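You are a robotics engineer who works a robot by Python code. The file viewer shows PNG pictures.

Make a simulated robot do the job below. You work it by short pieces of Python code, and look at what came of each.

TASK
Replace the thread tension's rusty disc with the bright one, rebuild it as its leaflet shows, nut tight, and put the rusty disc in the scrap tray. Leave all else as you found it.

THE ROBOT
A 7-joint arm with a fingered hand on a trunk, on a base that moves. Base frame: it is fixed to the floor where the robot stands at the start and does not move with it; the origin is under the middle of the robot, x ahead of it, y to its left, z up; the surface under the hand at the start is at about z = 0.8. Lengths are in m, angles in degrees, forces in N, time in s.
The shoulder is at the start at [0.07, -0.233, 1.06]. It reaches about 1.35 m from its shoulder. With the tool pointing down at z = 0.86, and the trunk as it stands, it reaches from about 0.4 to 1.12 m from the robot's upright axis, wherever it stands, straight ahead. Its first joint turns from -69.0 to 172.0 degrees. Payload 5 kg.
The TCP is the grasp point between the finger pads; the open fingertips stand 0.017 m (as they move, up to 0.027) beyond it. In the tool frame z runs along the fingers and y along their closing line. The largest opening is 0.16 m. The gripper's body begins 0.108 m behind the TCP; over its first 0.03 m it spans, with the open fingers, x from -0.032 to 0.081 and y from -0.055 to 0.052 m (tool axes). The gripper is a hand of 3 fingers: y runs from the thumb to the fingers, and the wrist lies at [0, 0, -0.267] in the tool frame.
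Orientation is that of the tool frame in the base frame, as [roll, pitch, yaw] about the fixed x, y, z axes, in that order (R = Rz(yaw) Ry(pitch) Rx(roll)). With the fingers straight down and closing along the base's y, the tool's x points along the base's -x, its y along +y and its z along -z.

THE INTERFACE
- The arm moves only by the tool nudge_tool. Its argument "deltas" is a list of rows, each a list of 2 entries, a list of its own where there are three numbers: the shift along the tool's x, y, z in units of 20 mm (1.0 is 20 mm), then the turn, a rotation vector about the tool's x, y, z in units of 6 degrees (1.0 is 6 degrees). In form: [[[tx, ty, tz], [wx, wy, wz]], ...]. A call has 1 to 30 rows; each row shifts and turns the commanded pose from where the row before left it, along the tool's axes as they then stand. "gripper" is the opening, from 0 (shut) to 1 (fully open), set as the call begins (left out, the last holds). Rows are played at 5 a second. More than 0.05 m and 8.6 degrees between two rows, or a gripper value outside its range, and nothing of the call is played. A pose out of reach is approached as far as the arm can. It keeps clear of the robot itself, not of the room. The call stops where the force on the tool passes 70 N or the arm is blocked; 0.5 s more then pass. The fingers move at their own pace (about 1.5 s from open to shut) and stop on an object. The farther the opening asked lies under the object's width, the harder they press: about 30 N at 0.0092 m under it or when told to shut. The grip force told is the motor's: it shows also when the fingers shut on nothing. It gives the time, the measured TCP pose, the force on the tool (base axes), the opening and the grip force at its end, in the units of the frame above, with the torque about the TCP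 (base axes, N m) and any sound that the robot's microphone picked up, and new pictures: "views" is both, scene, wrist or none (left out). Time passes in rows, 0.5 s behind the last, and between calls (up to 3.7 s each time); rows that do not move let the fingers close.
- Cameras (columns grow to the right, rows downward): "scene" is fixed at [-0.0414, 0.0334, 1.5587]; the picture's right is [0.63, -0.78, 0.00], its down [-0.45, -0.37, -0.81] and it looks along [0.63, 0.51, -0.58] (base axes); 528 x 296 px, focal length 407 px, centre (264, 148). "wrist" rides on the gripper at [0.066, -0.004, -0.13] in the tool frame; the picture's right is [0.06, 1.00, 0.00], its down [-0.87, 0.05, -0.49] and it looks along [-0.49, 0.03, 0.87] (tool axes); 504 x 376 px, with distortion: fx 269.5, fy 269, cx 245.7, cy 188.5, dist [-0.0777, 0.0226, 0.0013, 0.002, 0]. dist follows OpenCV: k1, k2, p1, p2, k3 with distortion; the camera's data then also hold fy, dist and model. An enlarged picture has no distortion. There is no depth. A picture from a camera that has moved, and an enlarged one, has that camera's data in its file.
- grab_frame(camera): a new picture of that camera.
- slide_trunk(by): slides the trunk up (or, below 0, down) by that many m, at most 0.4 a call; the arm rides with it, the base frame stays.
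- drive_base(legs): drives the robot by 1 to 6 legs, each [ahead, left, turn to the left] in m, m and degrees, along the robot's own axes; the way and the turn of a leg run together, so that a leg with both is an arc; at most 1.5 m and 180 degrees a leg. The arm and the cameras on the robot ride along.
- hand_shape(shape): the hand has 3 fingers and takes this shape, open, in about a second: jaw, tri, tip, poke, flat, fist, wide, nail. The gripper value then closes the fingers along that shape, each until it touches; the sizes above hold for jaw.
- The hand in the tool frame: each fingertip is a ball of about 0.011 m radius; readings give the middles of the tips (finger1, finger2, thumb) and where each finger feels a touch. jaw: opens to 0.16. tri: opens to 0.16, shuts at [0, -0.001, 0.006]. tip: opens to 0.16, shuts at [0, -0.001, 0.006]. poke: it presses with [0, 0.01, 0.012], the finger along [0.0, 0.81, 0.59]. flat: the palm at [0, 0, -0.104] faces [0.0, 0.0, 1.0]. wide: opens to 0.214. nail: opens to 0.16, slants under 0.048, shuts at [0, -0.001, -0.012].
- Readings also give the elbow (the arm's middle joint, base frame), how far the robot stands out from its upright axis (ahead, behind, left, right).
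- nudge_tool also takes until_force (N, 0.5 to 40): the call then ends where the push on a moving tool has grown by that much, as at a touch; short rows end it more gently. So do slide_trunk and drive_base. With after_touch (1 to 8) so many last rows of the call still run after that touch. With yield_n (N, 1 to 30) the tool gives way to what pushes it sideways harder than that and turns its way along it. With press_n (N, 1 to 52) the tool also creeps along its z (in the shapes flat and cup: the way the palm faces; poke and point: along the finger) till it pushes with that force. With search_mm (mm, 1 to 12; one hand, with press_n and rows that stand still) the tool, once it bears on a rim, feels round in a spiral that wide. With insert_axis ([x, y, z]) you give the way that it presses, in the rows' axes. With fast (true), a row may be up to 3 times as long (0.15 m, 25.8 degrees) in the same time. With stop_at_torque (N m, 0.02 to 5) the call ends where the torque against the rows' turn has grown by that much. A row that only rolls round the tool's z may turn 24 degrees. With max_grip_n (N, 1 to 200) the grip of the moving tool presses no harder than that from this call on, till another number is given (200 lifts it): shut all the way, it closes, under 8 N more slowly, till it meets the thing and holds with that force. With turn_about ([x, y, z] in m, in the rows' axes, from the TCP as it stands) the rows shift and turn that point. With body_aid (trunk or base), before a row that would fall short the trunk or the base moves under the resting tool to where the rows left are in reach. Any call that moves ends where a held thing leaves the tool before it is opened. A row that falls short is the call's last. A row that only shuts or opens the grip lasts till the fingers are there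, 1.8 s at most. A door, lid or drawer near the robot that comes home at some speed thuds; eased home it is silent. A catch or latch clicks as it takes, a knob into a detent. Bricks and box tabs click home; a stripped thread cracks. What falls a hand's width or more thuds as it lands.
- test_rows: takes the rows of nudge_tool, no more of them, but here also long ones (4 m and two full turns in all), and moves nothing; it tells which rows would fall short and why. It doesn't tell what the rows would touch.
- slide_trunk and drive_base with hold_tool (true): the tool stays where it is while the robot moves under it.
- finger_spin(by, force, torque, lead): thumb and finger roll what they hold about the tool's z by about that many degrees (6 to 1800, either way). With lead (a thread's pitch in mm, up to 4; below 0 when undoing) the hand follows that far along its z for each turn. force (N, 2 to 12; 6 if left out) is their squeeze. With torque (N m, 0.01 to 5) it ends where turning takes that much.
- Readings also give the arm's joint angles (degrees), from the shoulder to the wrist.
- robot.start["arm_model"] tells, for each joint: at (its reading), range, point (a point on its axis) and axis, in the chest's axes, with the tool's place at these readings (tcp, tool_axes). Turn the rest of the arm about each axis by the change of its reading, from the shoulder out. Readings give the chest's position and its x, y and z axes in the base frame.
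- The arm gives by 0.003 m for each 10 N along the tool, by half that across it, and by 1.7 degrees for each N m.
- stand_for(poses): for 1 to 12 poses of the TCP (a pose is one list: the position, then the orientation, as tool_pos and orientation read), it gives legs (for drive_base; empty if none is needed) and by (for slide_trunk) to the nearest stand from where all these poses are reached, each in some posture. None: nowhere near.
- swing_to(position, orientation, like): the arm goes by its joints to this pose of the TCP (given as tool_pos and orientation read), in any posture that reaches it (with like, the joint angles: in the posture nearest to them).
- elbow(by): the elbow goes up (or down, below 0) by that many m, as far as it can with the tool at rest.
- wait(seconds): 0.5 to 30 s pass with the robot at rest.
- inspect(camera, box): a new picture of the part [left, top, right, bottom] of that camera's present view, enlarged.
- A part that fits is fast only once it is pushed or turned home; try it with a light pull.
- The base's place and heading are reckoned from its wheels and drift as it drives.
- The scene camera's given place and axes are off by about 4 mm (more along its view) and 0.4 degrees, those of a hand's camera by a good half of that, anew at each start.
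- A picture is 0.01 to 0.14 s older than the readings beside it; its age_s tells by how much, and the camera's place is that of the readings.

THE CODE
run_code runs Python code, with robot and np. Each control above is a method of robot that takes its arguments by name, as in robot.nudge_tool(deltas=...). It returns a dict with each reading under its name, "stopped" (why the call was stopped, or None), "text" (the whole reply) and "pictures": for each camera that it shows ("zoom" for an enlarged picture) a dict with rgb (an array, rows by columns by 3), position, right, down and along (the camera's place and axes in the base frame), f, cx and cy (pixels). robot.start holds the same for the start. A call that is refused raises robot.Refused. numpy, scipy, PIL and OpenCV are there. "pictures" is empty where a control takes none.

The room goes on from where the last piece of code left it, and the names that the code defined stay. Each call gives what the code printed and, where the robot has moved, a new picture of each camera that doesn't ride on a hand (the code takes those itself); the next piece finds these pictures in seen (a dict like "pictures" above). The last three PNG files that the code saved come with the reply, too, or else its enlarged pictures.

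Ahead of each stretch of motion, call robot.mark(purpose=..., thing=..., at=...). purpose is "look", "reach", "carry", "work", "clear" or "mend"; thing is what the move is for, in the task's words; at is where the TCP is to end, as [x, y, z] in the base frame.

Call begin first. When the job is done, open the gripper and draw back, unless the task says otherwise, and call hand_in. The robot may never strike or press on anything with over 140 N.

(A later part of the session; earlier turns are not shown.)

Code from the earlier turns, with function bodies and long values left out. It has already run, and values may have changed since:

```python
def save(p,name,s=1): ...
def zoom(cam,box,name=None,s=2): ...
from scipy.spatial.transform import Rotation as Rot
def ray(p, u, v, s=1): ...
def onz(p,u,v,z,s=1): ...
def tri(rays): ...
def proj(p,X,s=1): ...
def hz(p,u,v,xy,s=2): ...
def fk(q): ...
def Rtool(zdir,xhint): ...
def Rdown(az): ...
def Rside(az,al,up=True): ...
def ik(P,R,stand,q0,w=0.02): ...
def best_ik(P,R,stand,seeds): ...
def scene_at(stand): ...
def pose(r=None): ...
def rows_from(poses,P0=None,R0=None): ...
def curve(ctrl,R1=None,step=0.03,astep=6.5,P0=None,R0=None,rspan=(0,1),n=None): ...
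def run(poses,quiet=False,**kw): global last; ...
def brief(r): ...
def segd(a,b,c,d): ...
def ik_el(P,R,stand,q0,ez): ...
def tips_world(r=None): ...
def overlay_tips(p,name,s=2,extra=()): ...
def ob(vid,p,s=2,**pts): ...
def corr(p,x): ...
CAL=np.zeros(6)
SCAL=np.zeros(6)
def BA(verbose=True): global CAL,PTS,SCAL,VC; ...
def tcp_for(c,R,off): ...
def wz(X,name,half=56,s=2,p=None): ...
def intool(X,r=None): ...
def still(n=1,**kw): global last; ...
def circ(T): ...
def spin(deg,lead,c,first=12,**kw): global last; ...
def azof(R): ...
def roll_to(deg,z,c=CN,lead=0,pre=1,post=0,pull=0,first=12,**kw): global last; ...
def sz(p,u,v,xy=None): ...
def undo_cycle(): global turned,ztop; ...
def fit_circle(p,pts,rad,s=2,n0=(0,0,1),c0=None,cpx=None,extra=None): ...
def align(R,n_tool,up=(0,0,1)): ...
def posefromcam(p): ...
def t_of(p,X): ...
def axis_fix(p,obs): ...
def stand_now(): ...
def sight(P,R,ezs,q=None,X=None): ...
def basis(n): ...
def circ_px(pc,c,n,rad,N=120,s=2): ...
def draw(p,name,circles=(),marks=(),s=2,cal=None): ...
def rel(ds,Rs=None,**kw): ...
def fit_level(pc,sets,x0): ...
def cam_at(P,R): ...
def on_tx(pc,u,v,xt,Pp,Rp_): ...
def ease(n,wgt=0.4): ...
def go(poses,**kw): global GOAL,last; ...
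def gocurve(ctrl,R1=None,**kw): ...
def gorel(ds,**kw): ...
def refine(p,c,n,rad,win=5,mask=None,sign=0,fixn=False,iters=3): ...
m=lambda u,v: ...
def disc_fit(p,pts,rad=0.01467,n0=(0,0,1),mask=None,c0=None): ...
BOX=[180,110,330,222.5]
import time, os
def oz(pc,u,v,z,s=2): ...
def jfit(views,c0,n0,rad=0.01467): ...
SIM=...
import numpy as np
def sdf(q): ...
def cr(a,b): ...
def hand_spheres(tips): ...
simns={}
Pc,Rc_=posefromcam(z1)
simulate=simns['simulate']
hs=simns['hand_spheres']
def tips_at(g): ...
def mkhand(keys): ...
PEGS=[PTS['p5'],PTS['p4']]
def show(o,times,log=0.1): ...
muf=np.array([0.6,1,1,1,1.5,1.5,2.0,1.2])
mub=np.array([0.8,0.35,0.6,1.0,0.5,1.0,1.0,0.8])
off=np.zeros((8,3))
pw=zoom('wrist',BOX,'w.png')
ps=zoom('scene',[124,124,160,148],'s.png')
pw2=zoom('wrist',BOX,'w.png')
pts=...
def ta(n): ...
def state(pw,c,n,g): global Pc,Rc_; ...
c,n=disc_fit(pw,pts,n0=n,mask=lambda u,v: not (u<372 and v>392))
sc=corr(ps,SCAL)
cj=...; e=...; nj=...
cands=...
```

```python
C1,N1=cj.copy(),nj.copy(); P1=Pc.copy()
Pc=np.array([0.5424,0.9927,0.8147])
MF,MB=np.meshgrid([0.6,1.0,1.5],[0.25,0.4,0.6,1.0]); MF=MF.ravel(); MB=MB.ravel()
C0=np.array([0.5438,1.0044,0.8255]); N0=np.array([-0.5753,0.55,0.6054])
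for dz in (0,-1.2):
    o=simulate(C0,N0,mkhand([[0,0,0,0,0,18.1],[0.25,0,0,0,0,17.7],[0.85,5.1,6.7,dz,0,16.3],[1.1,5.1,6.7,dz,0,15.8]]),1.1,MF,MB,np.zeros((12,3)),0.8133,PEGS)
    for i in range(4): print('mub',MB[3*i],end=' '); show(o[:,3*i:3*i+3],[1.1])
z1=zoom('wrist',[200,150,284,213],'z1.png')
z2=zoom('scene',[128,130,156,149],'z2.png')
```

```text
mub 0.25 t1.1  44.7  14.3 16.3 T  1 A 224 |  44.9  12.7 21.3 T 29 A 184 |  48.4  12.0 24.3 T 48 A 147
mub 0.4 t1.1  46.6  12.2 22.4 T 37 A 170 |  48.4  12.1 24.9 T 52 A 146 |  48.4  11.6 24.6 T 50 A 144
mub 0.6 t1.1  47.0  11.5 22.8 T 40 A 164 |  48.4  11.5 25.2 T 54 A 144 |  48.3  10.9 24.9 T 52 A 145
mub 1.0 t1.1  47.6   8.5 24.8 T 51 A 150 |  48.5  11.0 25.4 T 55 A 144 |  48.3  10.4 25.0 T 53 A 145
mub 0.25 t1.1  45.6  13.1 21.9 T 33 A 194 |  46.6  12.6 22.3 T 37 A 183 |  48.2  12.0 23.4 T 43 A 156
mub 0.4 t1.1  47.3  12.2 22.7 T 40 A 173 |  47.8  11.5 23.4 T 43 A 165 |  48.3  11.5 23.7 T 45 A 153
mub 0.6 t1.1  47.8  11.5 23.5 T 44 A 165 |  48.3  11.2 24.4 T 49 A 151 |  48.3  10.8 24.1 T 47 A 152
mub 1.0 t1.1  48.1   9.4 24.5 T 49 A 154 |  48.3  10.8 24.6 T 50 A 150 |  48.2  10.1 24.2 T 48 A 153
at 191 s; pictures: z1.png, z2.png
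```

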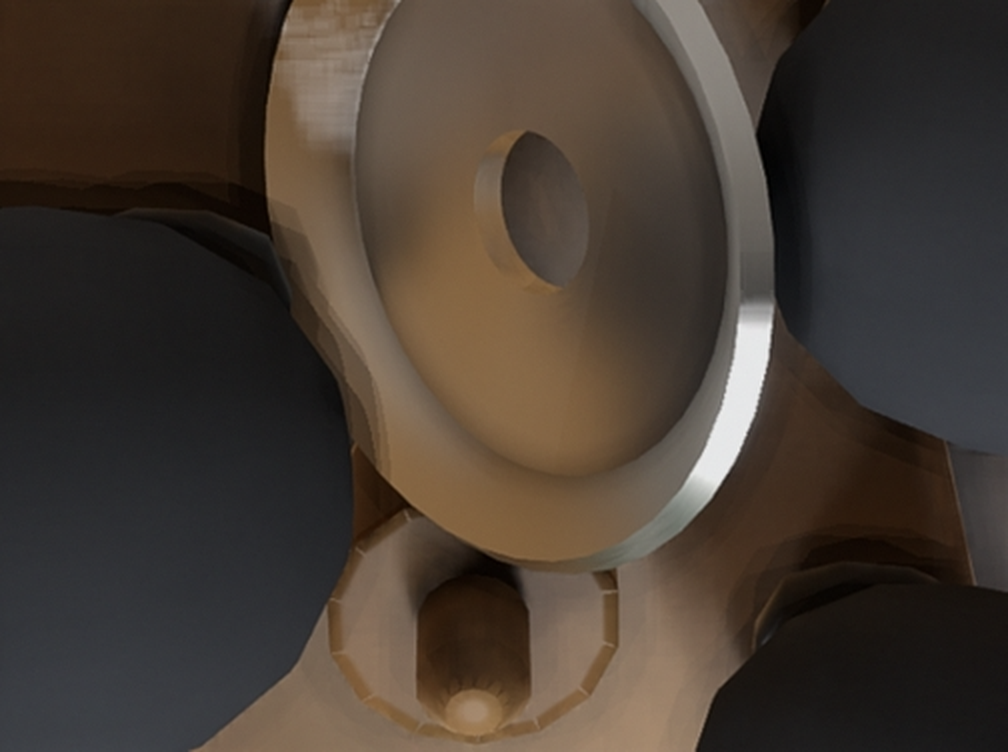

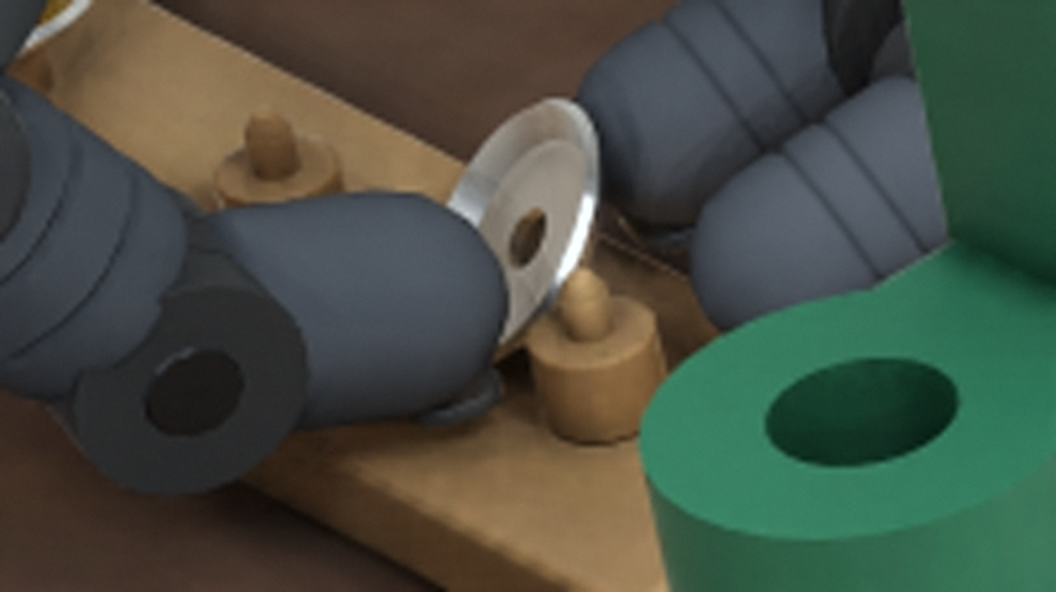

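```python
SIM2=SIM.replace("H0,rh=hand(0)","H0,rh=hand(0)").replace("Vo=np.r_[Hv,np.zeros((ns-nh+nf,3))]","Vo=np.concatenate([Hv,np.zeros((B,ns-nh+nf,3))],1)").replace("Ha[None]+Hv[None]*(i%nsub)*dt+off[:,None]","Ha+Hv*(i%nsub)*dt+off[:,None]")
SIM2=SIM2.replace("fn[:,:13].sum(1),fn[:,13:26].sum(1),fn[:,26:39].sum(1),fn[:,39:ns].sum(1)","fn[:,:nh].sum(1),fn[:,nh:ns].sum(1)").replace("np.arange(14)*2*np.pi/14","np.radians([30,55,80,105,130,155]) if p[1]<1 else np.radians([210,235,260,285,310,335])").replace("np.arange(8)*np.pi/4","np.arange(5)*np.pi*0.4").replace("k=1200.; cd=1.2","k=600.; cd=0.9").replace("dt=2.5e-4","dt=5e-4")
s2={}; exec(SIM2,s2)
IDX=[0,1,4,5,6,13,26,27,30,31,32,33,34,35,36]
Sg0,rsub=hs(tips_at(0)); Sg1,_=hs(tips_at(0.001)); dS=(Sg1-Sg0)[IDX]; Sg0=Sg0[IDX]; rsub=rsub[IDX]
def mkb(ts,K,Pb,Rb):   # K: B x nk x 5
    def hand(t):
        j=int(np.clip(np.searchsorted(ts,t,'right')-1,0,len(ts)-2)); f=np.clip((t-ts[j])/(ts[j+1]-ts[j]),0,1); k=K[:,j]*(1-f)+K[:,j+1]*f
        S=Sg0[None]+dS[None]*k[:,4,None,None]; R=Rot.from_rotvec(np.radians(k[:,3:4])*[0,0,1]).as_matrix()@Rb
        return Pb+k[:,None,:3]*1e-3+S@R.transpose(0,2,1),rsub
    return hand
COND=np.array([[1,0.4,0,0,0.5],[1,0.7,0.4,-0.4,-0.5],[1.5,0.5,-0.3,0.4,0],[1.3,1.0,0,0,0.3]])
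def batch(ts,Ks,c0,n0,Pb,Rb,zb=0.8131,cond=COND,pegs=PEGS,T=None):
    Ks=np.array(Ks,float); nc=len(cond); K=np.repeat(Ks,nc,0); C=np.tile(cond,(len(Ks),1))
    o=s2['simulate'](c0,n0,mkb(np.array(ts),K,Pb,Rb),T or ts[-1]+0.15,C[:,0],C[:,1],C[:,2:]*1e-3,zb,pegs)
    return o.reshape(len(o),len(Ks),nc,-1)
def foot(q):
    n=q[...,3:6]; d=n*n[...,2:3]-[0,0,1]; d=d/(np.linalg.norm(d,axis=-1,keepdims=True)+1e-9); return q[...,:3]+0.0145*d
Pb=np.array([0.5478,0.9998,0.8138]); Rb=Rc_.copy()
ts=[0,0.05,0.8,1.5]; k0=[0,0,0,0,15.8]
L=[]
for dz in (-1.5,0,2):
  for a,b in (((3,3),(12,6)),((5,6),(12,9)),((2,6),(10,11)),((6,3),(13,4))):
    for da in (0,-12):
        L.append([k0,k0,[a[0],a[1],dz,da*0.6,8],[b[0],b[1],dz,da,3]])
t0=time.time(); o=batch(ts,L,C1,N1,Pb,Rb,pegs=PEGS[:1]); print(time.time()-t0)
def rep(o,L):
    for i,l in enumerate(L):
        q=o[-1,i]; f=foot(q)
        print(l[-2],l[-1],' | '.join('%4.0f %3.0f T%3.0f A%4.0f F%.1f'%((f[j,0]-.5)*1e3,(f[j,1]-1)*1e3,np.degrees(np.arccos(q[j,5])),np.degrees(np.arctan2(q[j,4],q[j,3]))%360,o[:,i,j,6].max()) for j in range(q.shape[0])))
rep(o,L)
```

```text
12.448620080947876
[3, 3, -1.5, 0.0, 8] [12, 6, -1.5, 0, 3]   47  11 T 45 A 213 F3.3 |   51  11 T 59 A 211 F1.2 |   47  11 T 47 A 213 F3.5 |   50  12 T 57 A 205 F1.3
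[3, 3, -1.5, -7.199999999999999, 8] [12, 6, -1.5, -12, 3]   50  13 T 54 A 194 F2.9 |   53  13 T 58 A 195 F1.2 |   50  14 T 53 A 194 F3.3 |   52  13 T 56 A 190 F1.3
[5, 6, -1.5, 0.0, 8] [12, 9, -1.5, 0, 3]   49  14 T 54 A 207 F3.4 |   51  14 T 58 A 206 F1.4 |   48  14 T 47 A 211 F3.7 |   50  14 T 56 A 202 F1.7
[5, 6, -1.5, -7.199999999999999, 8] [12, 9, -1.5, -12, 3]   50  16 T 53 A 191 F3.2 |   52  15 T 57 A 191 F1.5 |   49  16 T 48 A 194 F3.6 |   51  16 T 55 A 187 F2.0
[2, 6, -1.5, 0.0, 8] [10, 11, -1.5, 0, 3]   47  16 T 53 A 208 F3.5 |   49  16 T 58 A 207 F1.3 |   46  16 T 48 A 211 F3.6 |   49  16 T 57 A 202 F1.0
[2, 6, -1.5, -7.199999999999999, 8] [10, 11, -1.5, -12, 3]   48  18 T 54 A 192 F3.0 |   51  17 T 57 A 190 F1.2 |   48  18 T 54 A 192 F3.4 |   49  17 T 56 A 187 F1.5
[6, 3, -1.5, 0.0, 8] [13, 4, -1.5, 0, 3]   48   9 T 45 A 213 F3.3 |   52   9 T 59 A 209 F1.3 |   48   9 T 46 A 214 F3.6 |   50  10 T 56 A 206 F1.9
[6, 3, -1.5, -7.199999999999999, 8] [13, 4, -1.5, -12, 3]   50  11 T 46 A 197 F3.5 |   54  11 T 58 A 195 F1.4 |   50  11 T 47 A 196 F3.6 |   52  11 T 55 A 190 F2.1
[3, 3, 0, 0.0, 8] [12, 6, 0, 0, 3]   47  11 T 46 A 210 F2.5 |   50  12 T 58 A 205 F0.9 |   47  11 T 46 A 211 F2.8 |   49  12 T 55 A 204 F1.5
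[3, 3, 0, -7.199999999999999, 8] [12, 6, 0, -12, 3]   48  13 T 48 A 194 F2.6 |   52  13 T 57 A 190 F0.8 |   49  13 T 49 A 194 F2.7 |   51  13 T 56 A 189 F1.3
[5, 6, 0, 0.0, 8] [12, 9, 0, 0, 3]   47  13 T 44 A 206 F2.9 |   50  14 T 57 A 203 F1.2 |   47  14 T 45 A 208 F3.1 |   48  14 T 53 A 202 F2.0
[5, 6, 0, -7.199999999999999, 8] [12, 9, 0, -12, 3]   48  16 T 44 A 191 F3.0 |   52  16 T 56 A 188 F1.2 |   48  16 T 46 A 192 F3.2 |   49  15 T 51 A 186 F2.5
[2, 6, 0, 0.0, 8] [10, 11, 0, 0, 3]   45  15 T 46 A 207 F2.8 |   48  16 T 57 A 202 F1.0 |   45  16 T 47 A 208 F3.0 |   48  16 T 57 A 200 F1.0
[2, 6, 0, -7.199999999999999, 8] [10, 11, 0, -12, 3]   47  17 T 48 A 190 F2.8 |   50  17 T 57 A 187 F0.8 |   47  18 T 49 A 192 F2.8 |   49  17 T 56 A 186 F1.4
[6, 3, 0, 0.0, 8] [13, 4, 0, 0, 3]   47   9 T 44 A 211 F2.6 |   50  10 T 56 A 206 F1.3 |   47   9 T 44 A 211 F2.9 |   49   9 T 51 A 206 F2.3
[6, 3, 0, -7.199999999999999, 8] [13, 4, 0, -12, 3]   48  11 T 43 A 196 F2.9 |   52  11 T 56 A 191 F1.3 |   49  11 T 44 A 196 F3.2 |   50  11 T 50 A 191 F2.6
[3, 3, 2, 0.0, 8] [12, 6, 2, 0, 3]   45  10 T 43 A 210 F1.5 |   48  11 T 53 A 205 F1.3 |   45  11 T 45 A 208 F1.8 |   47  11 T 50 A 204 F1.4
[3, 3, 2, -7.199999999999999, 8] [12, 6, 2, -12, 3]   44   9 T 37 A 210 F1.1 |   50  13 T 53 A 190 F1.6 |   46  13 T 43 A 193 F2.0 |   47  13 T 47 A 188 F1.9
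[5, 6, 2, 0.0, 8] [12, 9, 2, 0, 3]   44   8 T 36 A 222 F1.0 |   48  13 T 50 A 203 F1.9 |   44  12 T 41 A 210 F1.7 |   46  13 T 46 A 202 F1.9
[5, 6, 2, -7.199999999999999, 8] [12, 9, 2, -12, 3]   54  28 T  0 A  75 F0.4 |   49  15 T 48 A 187 F2.3 |   44  11 T 38 A 209 F1.2 |   46  15 T 42 A 185 F1.8
[2, 6, 2, 0.0, 8] [10, 11, 2, 0, 3]   43  13 T 43 A 211 F1.3 |   47  16 T 56 A 201 F1.0 |   44  16 T 46 A 205 F2.0 |   46  16 T 52 A 200 F1.4
[2, 6, 2, -7.199999999999999, 8] [10, 11, 2, -12, 3]   42  16 T 39 A 191 F1.1 |   48  17 T 54 A 186 F1.4 |   45  17 T 44 A 189 F2.2 |   46  17 T 50 A 185 F1.7
[6, 3, 2, 0.0, 8] [13, 4, 2, 0, 3]   64  18 T  0 A  13 F0.4 |   48   9 T 47 A 209 F1.9 |   44   8 T 38 A 215 F1.8 |   46   9 T 45 A 206 F1.8
[6, 3, 2, -7.199999999999999, 8] [13, 4, 2, -12, 3]   45  -0 T  0 A 250 F0.4 |   49  11 T 47 A 192 F2.3 |   45   7 T 36 A 210 F1.4 |   46   9 T 42 A 195 F1.5
at 191 s; pictures: none, as the robot has not moved
```

```python
def key_f1(f1,az,g,Pb=Pb,Rb=Rb):
    """key row from finger1's ball centre (world, mm from (0.5,1,0.8)), hand azimuth and gap"""
    da=az-azof(Rb); R=Rot.from_euler('z',da,degrees=True).as_matrix()@Rb
    P=np.array([0.5,1,0.8])+np.array(f1)*1e-3-R@np.array(tips_at(g*1e-3)[0]); return [*np.round((P-Pb)*1e3,1),round(da,1),g]
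def clear(ts,K,Pb=Pb,Rb=Rb,zb=0.8131):
    K=np.array(K,float); out=[]
    for t in np.linspace(0,ts[-1],40):
        k=[np.interp(t,ts,K[:,j]) for j in range(5)]; S,r=hs(tips_at(k[4]*1e-3)); W=Pb+np.array(k[:3])*1e-3+S@(Rot.from_euler('z',k[3],degrees=True).as_matrix()@Rb).T; d=[]
        for p in PEGS:
            h=np.hypot(W[:,0]-p[0],W[:,1]-p[1]); d1=np.hypot(h,np.maximum(W[:,2]-(zb+0.015),0))-0.0025; d2=np.hypot(np.maximum(h-0.0065,0),np.maximum(W[:,2]-(zb+0.010),0)); d.append(np.minimum(d1,d2)-r)
        out.append(np.min(d,0).reshape(3,-1).min(1))
    return np.round(np.min(out,0)*1e3,1)
print(np.round((Pb+Rb@np.array(tips_at(0.0158)[0])-[0.5,1,0.8])*1e3,1))
ts=[0,0.05,0.8,1.5,1.6,2.2,2.8,3.4]
L=[]
for g in (4,7):
  for rise,fy in ((8,15),(12,15),(12,18),(16,16)):
    a=[5,6,-1.5,0,9]; b=[12,9,-1.5,0,g]
    f=(Pb+np.array(b[:3])*1e-3+Rb@np.array(tips_at(g*1e-3)[0])-[0.5,1,0.8])*1e3
    m=key_f1([f[0]-9,(f[1]+fy)/2,f[2]+rise*0.75],81,g); e=key_f1([f[0]-18,fy,f[2]+rise],88,g); op=list(e); op[4]=40
    L.append([k0,k0,a,b,b,m,e,op]); print(np.round(f,1),clear(ts,L[-1]))
o=batch(ts,L,C1,N1,Pb,Rb,T=3.8)
def rep2(o,i,times):
    for t in times:
        q=o[min(int(round(t/0.1)),len(o)-1),i]; f=foot(q)
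        print(' t%.1f'%t,' | '.join('c%3.0f %3.0f %3.0f f%3.0f %3.0f T%3.0f A%4.0f'%((q[j,0]-.5)*1e3,(q[j,1]-1)*1e3,(q[j,2]-.8)*1e3,(f[j,0]-.5)*1e3,(f[j,1]-1)*1e3,np.degrees(np.arccos(np.clip(q[j,5],-1,1))),np.degrees(np.arctan2(q[j,4],q[j,3]))%360) for j in range(q.shape[0])))
for i in range(len(L)): print(np.array(L[i][-2])); rep2(o,i,[1.6,2.2,2.8,3.8])
```

```text
[68.9  9.6 26.8]
[75.2 20.1 25.2] [11.8 -0.9  0.9]
[75.2 20.1 25.2] [13.1  1.5  2.1]
[75.2 20.1 25.2] [13.4  1.5  2.6]
[75.2 20.1 25.2] [13.4  1.5  2.6]
[76.6 19.7 25.2] [12.5  0.5  1.9]
[76.6 19.7 25.2] [13.4  1.5  2.6]
[76.6 19.7 25.2] [13.4  1.5  2.6]
[76.6 19.7 25.2] [13.4  1.5  2.6]
[-2.9  0.6  6.5 13.5  4. ]
 t1.6 c 56  18  22 f 47  14 T 44 A 207 | c 58  17  24 f 51  14 T 56 A 206 | c 56  19  22 f 47  14 T 45 A 209 | c 57  17  24 f 49  14 T 54 A 201
 t2.2 c 50  17  27 f 46  16 T 72 A 185 | c 52  16  27 f 49  16 T 78 A 183 | c 50  17  27 f 45  16 T 71 A 185 | c 51  16  27 f 48  16 T 77 A 186
 t2.8 c 44  15  28 f 46  15 T 97 A 180 | c 42  14  26 f 47  17 T115 A 218 | c 43  15  28 f 45  15 T 95 A 180 | c 43  14  27 f 48  16 T110 A 199
 t3.8 c 31  14  14 f 17  19 T180 A 343 | c 32  14  14 f 18  16 T180 A 353 | c 54  14  24 f 45  14 T 49 A 181 | c 32  13  19 f 43  21 T157 A 214
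[-2.9  0.6 10.5 13.5  4. ]
 t1.6 c 56  18  22 f 47  14 T 44 A 207 | c 58  17  24 f 51  14 T 56 A 206 | c 56  19  22 f 47  14 T 45 A 209 | c 57  17  24 f 49  14 T 54 A 201
 t2.2 c 50  17  27 f 46  17 T 75 A 182 | c 51  16  28 f 49  16 T 80 A 184 | c 46  17  25 f 38  16 T 56 A 183 | c 51  16  27 f 48  16 T 80 A 187
 t2.8 c 44  15  28 f 46  15 T 96 A 180 | c 44  14  27 f 49  16 T111 A 203 | c 40  15  27 f 36  15 T 75 A 181 | c 44  14  27 f 48  15 T108 A 194
 t3.8 c 32  15  14 f 17  14 T180 A   4 | c 32  13  14 f 17  14 T180 A 355 | c 52  15  16 f 48  29 T  0 A 107 | c 31  13  14 f 17  15 T180 A 350
[-2.9  3.6 10.5 13.5  4. ]
 t1.6 c 56  18  22 f 47  14 T 44 A 207 | c 58  17  24 f 51  14 T 56 A 206 | c 56  19  22 f 47  14 T 45 A 209 | c 57  17  24 f 49  14 T 54 A 201
 t2.2 c 50  18  27 f 46  17 T 74 A 184 | c 51  17  27 f 49  17 T 80 A 187 | c 46  18  25 f 38  17 T 56 A 185 | c 51  17  27 f 48  16 T 79 A 190
 t2.8 c 44  17  28 f 46  17 T 96 A 185 | c 44  16  27 f 48  18 T109 A 200 | c 40  17  27 f 36  16 T 74 A 187 | c 44  16  27 f 48  17 T106 A 192
 t3.8 c 32  17  14 f 18  21 T180 A 345 | c 31  14  14 f 17  17 T180 A 347 | c 52  16  16 f 66  20 T  0 A  14 | c 31  15  14 f 17  19 T180 A 344
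[-2.9  1.6 14.5 13.5  4. ]
 t1.6 c 56  18  22 f 47  14 T 44 A 207 | c 58  17  24 f 51  14 T 56 A 206 | c 56  19  22 f 47  14 T 45 A 209 | c 57  17  24 f 49  14 T 54 A 201
 t2.2 c 48  17  26 f 40  16 T 60 A 183 | c 51  16  28 f 49  16 T 82 A 187 | c 47  17  26 f 40  17 T 60 A 184 | c 51  16  28 f 49  16 T 82 A 188
 t2.8 c 42  16  28 f 40  16 T 81 A 181 | c 44  15  27 f 49  16 T110 A 192 | c 42  16  28 f 40  16 T 82 A 181 | c 44  15  27 f 49  16 T108 A 188
 t3.8 c 54  15  16 f 42  22 T  0 A 150 | c 32  12  14 f 18  14 T180 A 353 | c 55  16  16 f 69  22 T  0 A  21 | c 33  11  14 f 18  12 T180 A 359
[-3.   0.6  6.5 13.5  7. ]
 t1.6 c 56  19  22 f 46  14 T 40 A 204 | c 58  18  23 f 49  14 T 50 A 207 | c 56  19  22 f 46  14 T 40 A 206 | c 57  18  23 f 48  14 T 47 A 201
 t2.2 c 47  16  24 f 37  16 T 48 A 182 | c 52  17  27 f 47  17 T 71 A 181 | c 46  17  24 f 37  16 T 47 A 183 | c 51  16  27 f 46  16 T 70 A 184
 t2.8 c 39  15  25 f 30  14 T 54 A 184 | c 46  15  28 f 47  15 T 97 A 176 | c 38  15  25 f 30  14 T 54 A 185 | c 45  15  28 f 46  15 T 94 A 180
 t3.8 c 44  14  16 f 46  -0 T  0 A 277 | c 33  13  14 f 19  18 T180 A 341 | c 44  15  16 f 53  27 T  0 A  52 | c 55  14  25 f 46  14 T 53 A 181
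[-3.   0.6 10.5 13.5  7. ]
 t1.6 c 56  19  22 f 46  14 T 40 A 204 | c 58  18  23 f 49  14 T 50 A 207 | c 56  19  22 f 46  14 T 40 A 206 | c 57  18  23 f 48  14 T 47 A 201
 t2.2 c 48  17  25 f 40  17 T 57 A 181 | c 52  17  27 f 48  17 T 74 A 183 | c 48  17  25 f 40  17 T 57 A 181 | c 51  17  27 f 46  16 T 72 A 183
 t2.8 c 41  15  27 f 36  16 T 71 A 179 | c 46  16  28 f 47  15 T 96 A 174 | c 42  16  27 f 38  16 T 75 A 178 | c 45  15  28 f 46  15 T 93 A 180
 t3.8 c 50  15  16 f 60  26 T  0 A  46 | c 56  14  25 f 47  14 T 54 A 180 | c 53  16  16 f 50   1 T  0 A 257 | c 55  15  25 f 46  15 T 52 A 179
[-3.   3.6 10.5 13.5  7. ]
 t1.6 c 56  19  22 f 46  14 T 40 A 204 | c 58  18  23 f 49  14 T 50 A 207 | c 56  19  22 f 46  14 T 40 A 206 | c 57  18  23 f 48  14 T 47 A 201
 t2.2 c 48  18  25 f 40  17 T 57 A 183 | c 52  18  27 f 47  17 T 74 A 185 | c 48  18  25 f 40  18 T 57 A 182 | c 51  17  27 f 46  17 T 72 A 185
 t2.8 c 41  17  27 f 37  17 T 71 A 183 | c 46  17  28 f 47  17 T 96 A 180 | c 42  18  27 f 38  17 T 75 A 183 | c 45  17  28 f 46  17 T 93 A 187
 t3.8 c 50  16  16 f 37  24 T  0 A 149 | c 56  17  25 f 47  17 T 55 A 181 | c 53  18  16 f 68  15 T  0 A 349 | c 55  17  25 f 46  17 T 52 A 181
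[-3.   1.6 14.5 13.5  7. ]
 t1.6 c 56  19  22 f 46  14 T 40 A 204 | c 58  18  23 f 49  14 T 50 A 207 | c 56  19  22 f 46  14 T 40 A 206 | c 57  18  23 f 48  14 T 47 A 201
 t2.2 c 49  17  26 f 41  17 T 59 A 183 | c 51  17  27 f 48  17 T 76 A 183 | c 48  18  26 f 41  18 T 59 A 182 | c 50  17  27 f 46  17 T 72 A 183
 t2.8 c 43  16  27 f 41  16 T 79 A 179 | c 46  16  28 f 48  16 T 95 A 175 | c 43  17  27 f 41  17 T 81 A 179 | c 45  16  28 f 46  16 T 92 A 182
 t3.8 c 55  16  16 f 69  20 T  0 A  15 | c 57  15  25 f 48  16 T 52 A 177 | c 56  17  16 f 70  21 T  0 A  17 | c 57  15  23 f 46  16 T 43 A 179
at 191 s; pictures: none, as the robot has not moved
```

```python
r=rel([(0.005*s,0.006*s,-0.0012*min(1,2*s)) for s in np.arange(1,8)/7],gripper=0.05,max_grip_n=3,until_force=4)
pw=zoom('wrist',BOX,'w.png')
ps=zoom('scene',[124,124,160,148],'s.png'); print(posefromcam(pw)[0])
```

```text
stop: None | t 192.8 pos [0.5526, 1.0049, 0.8137] ori [178.9, 0.2, 74.4] F [-0.9, 0.2, 0.3] T [0.01, 0.05, 0.05] gap 0.0093 gf 3.3 
  tips [[0.0152, 0.0149, -0.012], [-0.0152, 0.0139, -0.0116], [0.0003, -0.0151, -0.0129]] q [109.1, -8.3, -123.6, 89.8, -54.3, 17.8, -156.2] elb [0.4463, 0.6458, 1.4002]
   ['touch: [[0.0119, 0.0073, -0.0131], -, [0.0072, -0.0081, -0.002]]', "joints allow a turn about the tool's z of: [340.0, -30.0]"]
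[0.5534 1.0044 0.8135]
at 193 s; pictures: scene, w.png, s.png
```

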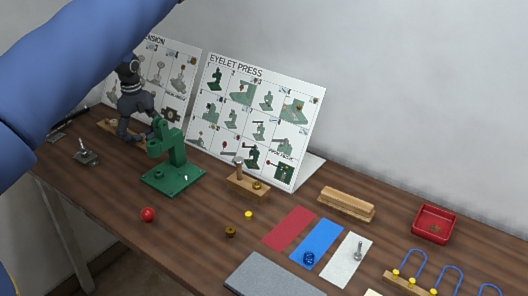

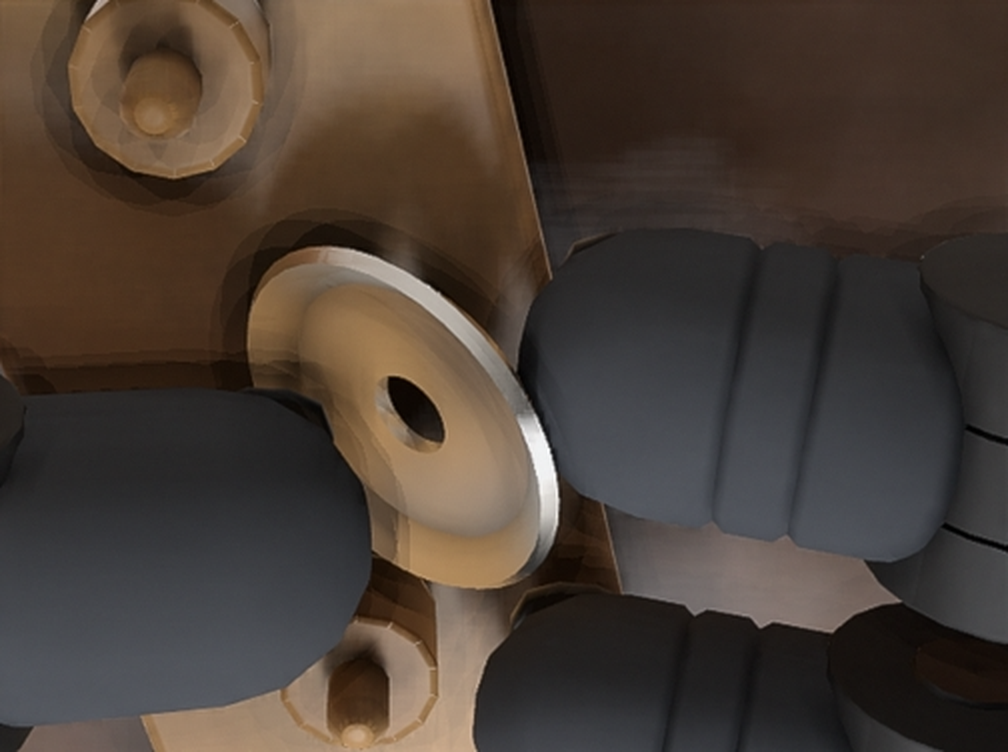

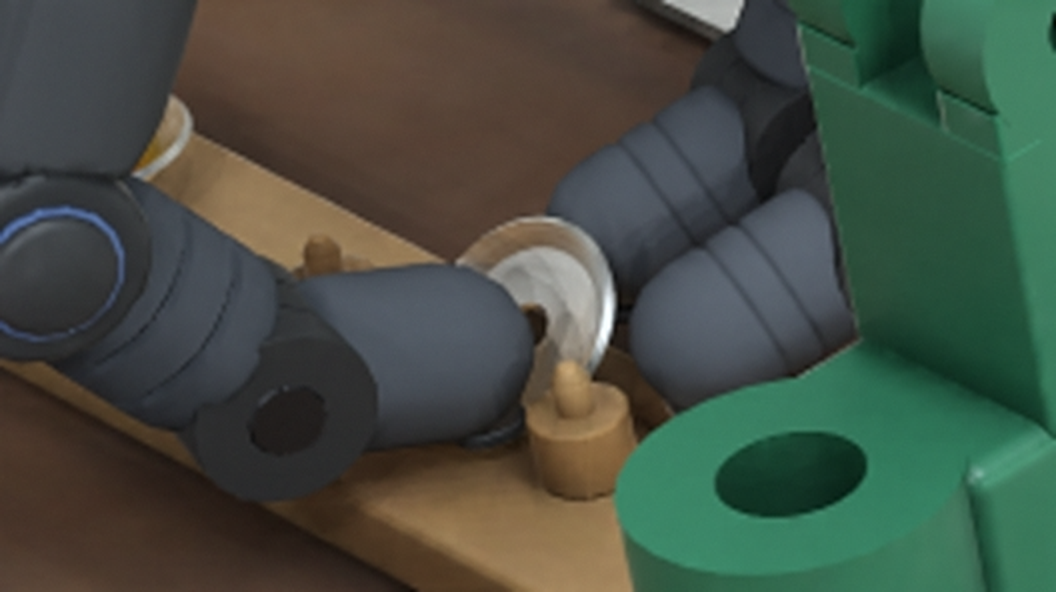

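```python
pts=[(325,246),(280,259),(254,300),(247,345),(252,380),(400,567),(440,584),(490,588),(530,575),(553,540),(559,490),(545,430),(515,375),(470,320),(420,280),(370,255)]
c,n=disc_fit(pw,pts,n0=(-0.7,-0.3,0.6)); ta(n)
sc=corr(ps,SCAL)
cj,nj,e=jfit([(pc:=corr(pw,CAL),pts,0.0001),(sc,[(535,215),(490,230),(460,258),(580,229),(608,265),(617,305),(609,345),(595,370)],0.0003)],c,n); print(cj,nj,e); ta(nj)
state(pw,cj,nj,0.0093); print('foot',foot(np.r_[cj,nj]))
print('p4',oz(pc,154,116,0.8295),'p5',oz(pc,357,735,0.8295))
```

```text
c [0.5522 1.013  0.8238] n [-0.6524 -0.0666  0.7549] err 0.79 tool [ 0.0079 -0.0033 -0.0104] [-0.2403 -0.5949 -0.767 ]
tilt 41.0 az 185.8
[0.5522 1.013  0.8237] [-0.6522 -0.0656  0.7552] 0.9472036173023697
tilt 41.0 az 185.7
[[-1.8  2.6  7.2 12.8 10.3 10.8  9.8 11.7  9.8 13.1 10.5 14.7 11.8]
 [ 3.7  7.3 11.3 16.4 11.9 10.7 13.4 10.1 15.2 10.6 17.3 12.2 19. ]
 [ 1.   3.6  7.  11.7 -0.4 -0.1 -0.9  0.  -0.4  0.1  1.9  0.   4. ]]
low 0.8140000739436354 P [0.5534 1.0044 0.8135]
foot [0.5413 1.0119 0.8142]
p4 [0.5425 1.0406 0.8295] p5 [0.5442 0.9903 0.8295]
at 193 s; pictures: none, as the robot has not moved
```

```python
C2,N2=cj.copy(),nj.copy()
SIM3=SIM2.replace("k=600.; cd=0.9","k=1500.; cd=1.3").replace("dt=5e-4","dt=2.5e-4").replace("Ha=hand(i*dt)[0]; Hv=(hand(i*dt+hd)[0]-Ha)/hd;","Ha=hand(i*dt)[0]; Hv=(hand(i*dt+hd,fn[:,:nh].sum(1) if i else np.zeros(B))[0]-Ha)/hd;")
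s3={}; exec(SIM3,s3)
def hs3(g):
    S=[];r=[]; h=(g-0.0093)/2
    for T,sg,nl in (([0.015,0.0160+h,-0.0125],1,((0,7),(-5.8,7))),([0.0003,-0.0152-h,-0.0131],-1,((0,7),(2,7),(4,7),(5.8,7),(5.8,5),(5.8,3),(-3,7),(-5.8,7))),([-0.015,0.0160+h,-0.0125],1,())):
        T=np.array(T)
        for k in ((0,0.005) if nl else (0,)): S.append(T+[0,sg*k,-0.12*k]); r.append(0.0108)
        for x,y in nl: S.append(T+[x*1e-3,-sg*(y-1.2)*1e-3,0.0098]); r.append(0.0012)
    return np.array(S),np.array(r)
S30,r3=hs3(0); dS3=hs3(0.001)[0]-S30
def batch3(ts,Ks,c0,n0,Pb,Rb,g0,zb=0.8135,cond=COND,pegs=PEGS[:1],T=None):
    Ks=np.array(Ks,float); nc=len(cond); K=np.repeat(Ks,nc,0); C=np.tile(cond,(len(Ks),1)); ts=np.array(ts); G=np.full(len(K),float(g0))
    def hand(t,F=None):
        j=int(np.clip(np.searchsorted(ts,t,'right')-1,0,len(ts)-2)); f=np.clip((t-ts[j])/(ts[j+1]-ts[j]),0,1); k=K[:,j]*(1-f)+K[:,j+1]*f
        if F is not None:
            d=K[:,j+1,4]-G; G[:]+=np.where(d>0,np.minimum(d,0.6),np.maximum(d,-0.04*np.clip((3-F)/1.0,-2,1)))
        S=S30[None]+dS3[None]*G[:,None,None]; R=Rot.from_rotvec(np.radians(k[:,3:4])*[0,0,1]).as_matrix()@Rb
        return Pb+k[:,None,:3]*1e-3+S@R.transpose(0,2,1),r3
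    o=s3['simulate'](c0,n0,hand,T or ts[-1]+0.15,C[:,0],C[:,1],C[:,2:]*1e-3,zb,pegs)
    return o.reshape(len(o),len(Ks),nc,-1),G.reshape(len(Ks),nc)
Pb=np.array([0.5531,1.0050,0.8140]); Rb=Rc_.copy()
u=np.cross(N2,[0,0,1]);u/=np.linalg.norm(u);Rd=np.c_[u,np.cross(N2,u),N2]
print(np.round((simns['sdf']((Pb+hs3(0.0093)[0]@Rb.T-(C2+N2*simns['ZG']))@Rd)[0]-r3)*1e3,1))
COND=np.array([[1,0.45,0,0,0.3],[1,0.8,0.2,-0.3,0],[1.5,0.6,0,0.3,0.2],[1.3,1.1,0,0,0.3]])
ts=[0,0.2,2.2]; L=[[[0,0,0,0,1],[0,0,0,0,1],[dx,dy,dz,0,1]] for dx,dy,dz in ((0,2,0),(0,2,3),(3,2,2),(3,2,4),(6,3,0),(6,3,3),(6,3,5),(-4,1,4),(3,2,-1.5))]
t0=time.time(); o,G=batch3(ts,L,C2,N2,Pb,Rb,9.3,T=2.4); print(time.time()-t0); rep(o,L); print(np.round(G,1))
```

```text
[-0.8  3.7 10.9  9.5  1.   3.5  0.   0.4  0.1 -0.3  0.4  0.3 -0.6  0.6  4.1]
17.29058074951172
[0, 0, 0, 0, 1] [0, 2, 0, 0, 1]   45  12 T 58 A 195 F2.7 |   44  12 T 52 A 195 F6.2 |   44  13 T 56 A 193 F2.6 |   42  12 T 48 A 192 F3.0
[0, 0, 0, 0, 1] [0, 2, 3, 0, 1]   46  13 T 65 A 193 F1.6 |   47  13 T 65 A 193 F6.2 |   46  13 T 65 A 195 F2.5 |   46  13 T 65 A 194 F2.0
[0, 0, 0, 0, 1] [3, 2, 2, 0, 1]   49  13 T 65 A 192 F1.6 |   50  13 T 65 A 192 F6.2 |   50  13 T 65 A 193 F2.5 |   50  13 T 65 A 193 F2.0
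[0, 0, 0, 0, 1] [3, 2, 4, 0, 1]   49  13 T 65 A 193 F1.6 |   49  13 T 65 A 193 F6.2 |   49  13 T 65 A 194 F2.5 |   49  13 T 65 A 193 F2.0
[0, 0, 0, 0, 1] [6, 3, 0, 0, 1]   51  13 T 58 A 195 F2.7 |   50  13 T 52 A 194 F6.2 |   50  14 T 56 A 193 F2.6 |   48  14 T 48 A 191 F3.0
[0, 0, 0, 0, 1] [6, 3, 3, 0, 1]   52  14 T 65 A 193 F1.6 |   53  14 T 65 A 193 F6.2 |   52  14 T 65 A 194 F2.5 |   52  14 T 65 A 193 F2.0
[0, 0, 0, 0, 1] [6, 3, 5, 0, 1]   51  14 T 65 A 193 F1.6 |   52  14 T 65 A 192 F6.2 |   51  14 T 65 A 194 F2.5 |   51  14 T 65 A 193 F2.0
[0, 0, 0, 0, 1] [-4, 1, 4, 0, 1]   42  12 T 65 A 194 F1.6 |   43  12 T 65 A 192 F6.2 |   42  12 T 65 A 196 F2.5 |   42  12 T 65 A 194 F2.0
[0, 0, 0, 0, 1] [3, 2, -1.5, 0, 1]   44  12 T 41 A 191 F3.5 |   43  12 T 36 A 194 F6.2 |   44  13 T 41 A 191 F3.8 |   43  12 T 39 A 192 F3.7
[[ 1.8  4.5  2.7  5.5]
 [ 1.   1.   1.   1. ]
 [ 1.   1.   1.   1. ]
 [ 1.   1.   1.   1. ]
 [ 1.8  4.7  2.7  5.6]
 [ 1.   1.   1.   1. ]
 [ 1.   1.   1.   1. ]
 [ 1.   1.   1.   1. ]
 [ 8.6 12.5  9.4  9.5]]
at 193 s; pictures: none, as the robot has not moved
```

```python
r=rel([(0.006*s**1.5,0.003*s,0.0035*s) for s in np.arange(1,12)/11],gripper=0.008,max_grip_n=3,until_force=4)
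pw=zoom('wrist',BOX,'w.png')
ps=zoom('scene',[124,124,160,148],'s.png'); print(posefromcam(pw)[0])
```

```text
stop: None | t 195.3 pos [0.559, 1.0083, 0.8171] ori [178.9, 0.2, 74.4] F [-0.1, 0.5, 0.1] T [-0.04, 0.01, 0.02] gap 0.0044 gf 3.4 
  tips [[0.0146, 0.0116, -0.0123], [-0.0144, 0.012, -0.0118], [-0.0007, -0.0133, -0.0142]] q [109.2, -8.6, -123.7, 88.7, -54.4, 18.4, -156.7] elb [0.4471, 0.652, 1.4002]
   ["joints allow a turn about the tool's z of: [340.0, -30.0]"]
[0.5584 1.0078 0.8153]
at 195 s; pictures: scene, w.png, s.png
```

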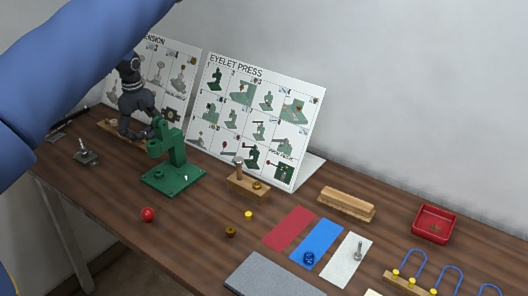

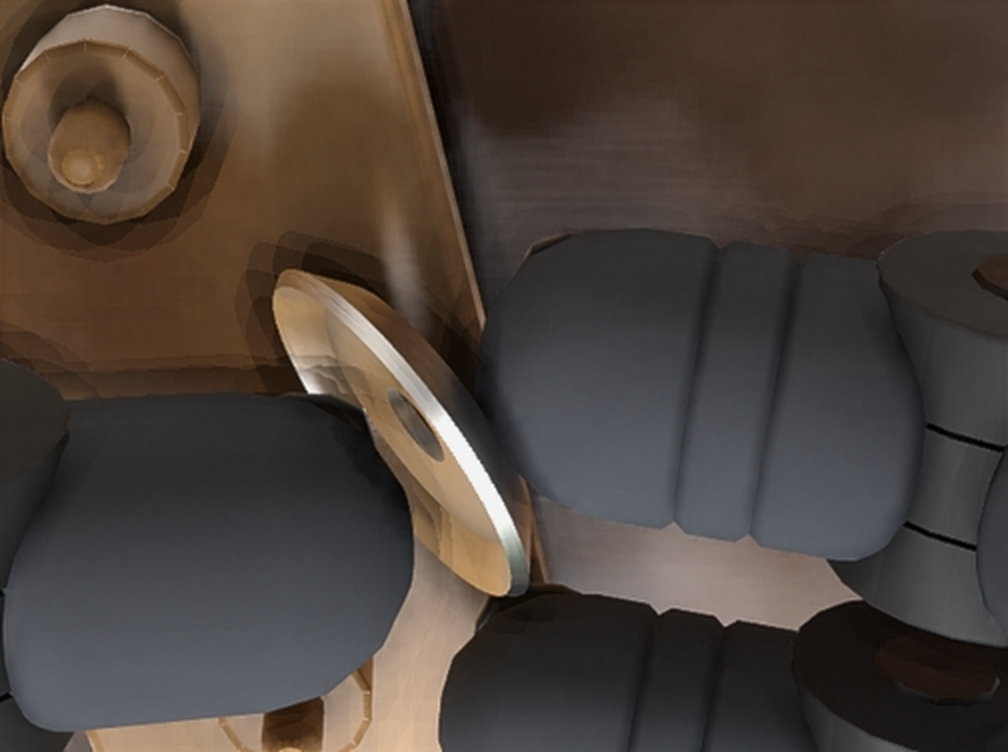

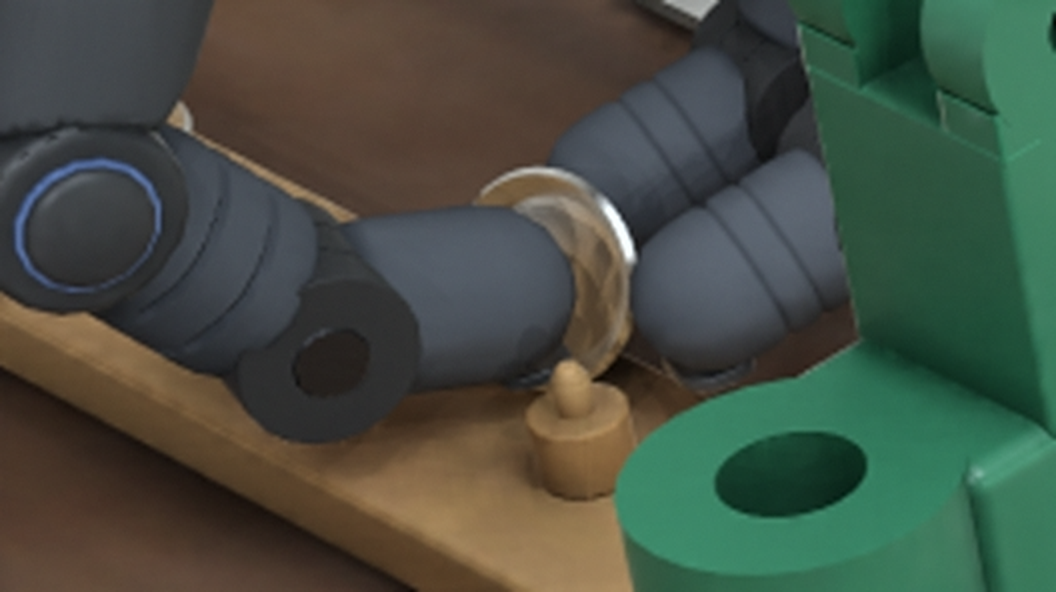

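```python
pts=[(290,269),(274,290),(279,330),(305,390),(430,550),(470,581),(505,597),(526,585),(524,550),(500,490),(460,428),(410,365),(360,313),(320,279)]
c,n=disc_fit(pw,pts,n0=(-0.85,-0.2,0.4)); ta(n)
sc=corr(ps,SCAL)
cj,nj,e=jfit([(pc:=corr(pw,CAL),pts,0.0001),(sc,[(535,167),(500,177),(477,203),(580,178),(615,208),(636,255),(635,315),(620,355),(597,378)],0.0003)],c,n); print(cj,nj,e); ta(nj)
print('foot',foot(np.r_[cj,nj]))
print('p4',oz(pc,79,165,0.8295))
C3,N3=cj.copy(),nj.copy()
Pb=np.array([0.5587,1.0082,0.8168]); Rb=posefromcam(pw)[1]
u=np.cross(N3,[0,0,1]);u/=np.linalg.norm(u);Rd=np.c_[u,np.cross(N3,u),N3]
print(np.round((simns['sdf']((Pb+hs3(0.0044)[0]@Rb.T-(C3+N3*simns['ZG']))@Rd)[0]-r3)*1e3,1))
print(np.round((Pb+Rb@np.array(tips_at(0.0044)[0])-[0.5,1,0.8])*1e3,1))
```

```text
c [0.557  1.0155 0.826 ] n [-0.8347 -0.2221  0.5039] err 2.01 tool [ 0.0071 -0.0032 -0.0108] [-0.4389 -0.7334 -0.519 ]
tilt 59.7 az 194.9
[0.5571 1.0154 0.8259] [-0.8352 -0.2221  0.503 ] 1.6138742040698428
tilt 59.8 az 194.9
foot [0.55   1.0135 0.8134]
p4 [0.5415 1.0413 0.8295]
[ 0.8  4.8 11.3  8.6  2.6  6.4  2.7  1.9  1.   0.2  1.7  3.1  2.8  2.9  2. ]
[74.3 19.4 29.8]
at 195 s; pictures: none, as the robot has not moved
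```

```python
ts=[0,0.1,0.7,1.3,1.5,2.1]; L=[]; k0=[0,0,0,0,1.5]
for rise,fy,fx,az in ((5,15.5,56,86),(8,15.5,56,86),(5,15,54,90),(8,15,54,90),(6,13,55,90),(6,17,55,84)):
    m=key_f1([(73+fx)/2,(19.4+fy)/2,29.8+rise*0.7],(74.4+az)/2,1.5,Pb,Rb); e=key_f1([fx,fy,29.8+rise],az,1.5,Pb,Rb); op=list(e); op[4]=40
    L.append([k0,k0,m,e,e,op]); print(np.array(e),clear(ts,L[-1],Pb,Rb,0.8133))
o,G=batch3(ts,L,C3,N3,Pb,Rb,4.4,zb=0.8132,pegs=PEGS,T=2.5)
for i in range(len(L)): print(np.array(L[i][-2]),np.round(o[:,i,:,6].max(0),1)); rep2(o,i,[0.7,1.0,1.5,2.5])
```

```text
[-14.3  -6.9   5.1  11.6   1.5] [12.3 -0.7  1.2]
[-14.3  -6.9   8.1  11.6   1.5] [13.2  0.7  2.6]
[-15.2  -8.2   5.1  15.6   1.5] [11.2 -0.7  0.4]
[-15.2  -8.2   8.1  15.6   1.5] [11.9  1.1  2. ]
[-14.2 -10.2   6.1  15.6   1.5] [10.   0.7  0.2]
[-15.7  -5.    6.1   9.6   1.5] [13.  -1.9  3. ]
[-14.3  -6.9   5.1  11.6   1.5] [0.  0.5 0.1 0.1]
 t0.7 c 51  14  27 f 47  13 T 76 A 193 | c 52  15  28 f 50  14 T 81 A 188 | c 51  14  28 f 49  14 T 80 A 194 | c 52  14  28 f 50  14 T 83 A 193
 t1.0 c 48  14  28 f 47  13 T 87 A 193 | c 49  14  28 f 50  14 T 93 A 189 | c 48  14  28 f 48  14 T 92 A 194 | c 49  14  28 f 50  14 T 95 A 189
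 t1.5 c 43  13  27 f 46  15 T106 A 214 | c 45  13  27 f 49  15 T109 A 202 | c 44  12  27 f 48  15 T109 A 210 | c 44  13  27 f 49  15 T109 A 205
 t2.5 c 34  13  20 f 46  17 T154 A 198 | c 34  13  20 f 47  16 T155 A 192 | c 34  13  20 f 47  15 T155 A 190 | c 34  13  20 f 47  15 T154 A 191
[-14.3  -6.9   8.1  11.6   1.5] [0.  0.5 0.1 0.1]
 t0.7 c 51  14  28 f 49  14 T 81 A 193 | c 52  15  28 f 50  14 T 82 A 188 | c 51  14  28 f 49  14 T 83 A 194 | c 51  14  28 f 50  14 T 83 A 193
 t1.0 c 48  14  28 f 49  14 T 92 A 190 | c 49  14  28 f 50  14 T 93 A 189 | c 48  14  28 f 49  14 T 94 A 192 | c 49  14  28 f 50  14 T 94 A 188
 t1.5 c 45  13  27 f 48  15 T108 A 214 | c 45  13  27 f 49  15 T108 A 208 | c 45  13  27 f 48  15 T108 A 211 | c 45  13  27 f 49  15 T108 A 208
 t2.5 c 34  12  14 f 20  17 T180 A 344 | c 32  12  14 f 18  16 T180 A 342 | c 32  12  14 f 18  16 T180 A 343 | c 32  12  14 f 19  17 T180 A 341
[-15.2  -8.2   5.1  15.6   1.5] [0.  0.5 0.1 0.1]
 t0.7 c 50  14  27 f 47  13 T 77 A 193 | c 51  14  28 f 50  14 T 84 A 188 | c 50  14  28 f 48  14 T 82 A 194 | c 51  14  28 f 50  14 T 85 A 193
 t1.0 c 47  13  28 f 47  13 T 90 A 193 | c 48  14  28 f 50  14 T 98 A 190 | c 47  13  28 f 48  14 T 95 A 193 | c 47  14  28 f 50  14 T 99 A 188
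 t1.5 c 42  12  27 f 46  14 T108 A 210 | c 42  11  27 f 46  14 T109 A 210 | c 42  11  27 f 46  14 T108 A 214 | c 42  11  27 f 46  14 T108 A 213
 t2.5 c 32  12  20 f 44  17 T155 A 200 | c 32  11  20 f 45  13 T155 A 188 | c 32  11  20 f 45  13 T155 A 191 | c 32  11  20 f 45  12 T153 A 186
[-15.2  -8.2   8.1  15.6   1.5] [0.1 0.5 0.1 0.1]
 t0.7 c 50  14  28 f 49  14 T 83 A 193 | c 51  14  28 f 50  14 T 85 A 189 | c 50  14  28 f 49  14 T 85 A 194 | c 51  14  28 f 50  14 T 86 A 192
 t1.0 c 47  14  28 f 49  14 T 95 A 188 | c 48  14  28 f 50  14 T 97 A 189 | c 47  14  28 f 49  14 T 97 A 191 | c 48  14  28 f 50  14 T 98 A 189
 t1.5 c 43  13  27 f 48  15 T110 A 207 | c 44  12  27 f 48  14 T109 A 204 | c 43  12  27 f 47  14 T108 A 213 | c 43  12  27 f 48  14 T109 A 209
 t2.5 c 33  11  14 f 19  15 T180 A 345 | c 31   9  14 f 17  12 T180 A 347 | c 31  10  14 f 17  14 T180 A 345 | c 30   9  14 f 16  13 T180 A 345
[-14.2 -10.2   6.1  15.6   1.5] [0.  0.5 0.1 0.1]
 t0.7 c 50  14  28 f 48  13 T 79 A 191 | c 51  14  28 f 50  14 T 83 A 186 | c 51  14  28 f 49  13 T 83 A 193 | c 51  14  28 f 50  13 T 85 A 191
 t1.0 c 47  13  28 f 48  13 T 91 A 189 | c 48  13  28 f 50  13 T 96 A 186 | c 48  13  28 f 49  13 T 95 A 189 | c 48  13  28 f 50  13 T 97 A 186
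 t1.5 c 43  11  27 f 47  13 T109 A 210 | c 44  11  27 f 48  13 T108 A 204 | c 43  11  27 f 47  13 T108 A 210 | c 43  10  27 f 47  13 T108 A 210
 t2.5 c 32  11  14 f 18  13 T180 A 349 | c 33  10  20 f 44  17 T154 A 210 | c 33  10  20 f 45  15 T153 A 200 | c 33  10  21 f 44  15 T152 A 205
[-15.7  -5.    6.1   9.6   1.5] [0.  0.5 0.1 0.1]
 t0.7 c 50  15  28 f 48  14 T 79 A 194 | c 51  15  28 f 50  15 T 83 A 190 | c 51  15  28 f 49  14 T 82 A 196 | c 51  15  28 f 50  14 T 84 A 194
 t1.0 c 48  14  28 f 48  14 T 90 A 194 | c 48  14  28 f 49  15 T 95 A 192 | c 48  14  28 f 49  15 T 94 A 195 | c 48  15  28 f 50  15 T 96 A 190
 t1.5 c 43  14  27 f 47  15 T106 A 208 | c 44  14  27 f 48  16 T109 A 202 | c 44  13  27 f 47  16 T108 A 209 | c 44  14  27 f 48  16 T108 A 205
 t2.5 c 33  14  14 f 20  20 T180 A 335 | c 34  14  20 f 47  17 T156 A 190 | c 32  14  14 f 19  20 T180 A 336 | c 32  15  14 f 19  21 T180 A 334
at 195 s; pictures: none, as the robot has not moved
```

```python
m=key_f1([65.2,17.7,35.6],80.2,1.5,Pb,Rb); e=key_f1([57.2,16,38.0],86,1.5,Pb,Rb)
print(m,e,clear([0,1,2],[k0,m,e],Pb,Rb,0.8133))
P,R=pose(); K=np.array([k0,m,e],float); ps_=[]
for s in np.arange(1,7)/3:
    k=[np.interp(s,[0,1,2],K[:,j]) for j in range(4)]; ps_.append((P+np.array(k[:3])*1e-3,Rot.from_euler('z',k[3],degrees=True).as_matrix()@R))
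robot.mark(purpose='work',thing='bright disc',at=[float(x) for x in ps_[-1][0]])
r=run(ps_,until_force=4)
pw=zoom('wrist',BOX,'w.png')
ps=zoom('scene',[124,124,160,148],'s.png'); print(posefromcam(pw)[0])
```

```text
[np.float64(-6.4), np.float64(-3.5), np.float64(5.9), np.float64(5.8), 1.5] [np.float64(-13.1), np.float64(-6.4), np.float64(8.3), np.float64(11.6), 1.5] [14.1  1.7  2.9]
stop: stopped in row 3: the held thing left the tool; the commanded pose is now the measured one | t 196.2 pos [0.5583, 1.0059, 0.8178] ori [179.1, 0.2, 75.9] F [-0.4, -0.2, -0.5] T [0.02, 0.04, -0.01] gap 0.0 gf 3.0 
  tips [[0.0149, 0.0072, -0.011], [-0.0151, 0.0078, -0.0114], [0.0001, -0.0095, -0.0138]] q [109.4, -8.5, -123.8, 89.1, -54.1, 18.6, -157.9] elb [0.4426, 0.6516, 1.4004]
   ["joints allow a turn about the tool's z of: [340.0, -30.0]", 'stopped in row 3: the held thing left the tool; the commanded pose is now the measured one']
[0.5581 1.007  0.8178]
at 196 s; pictures: scene, w.png, s.png
```

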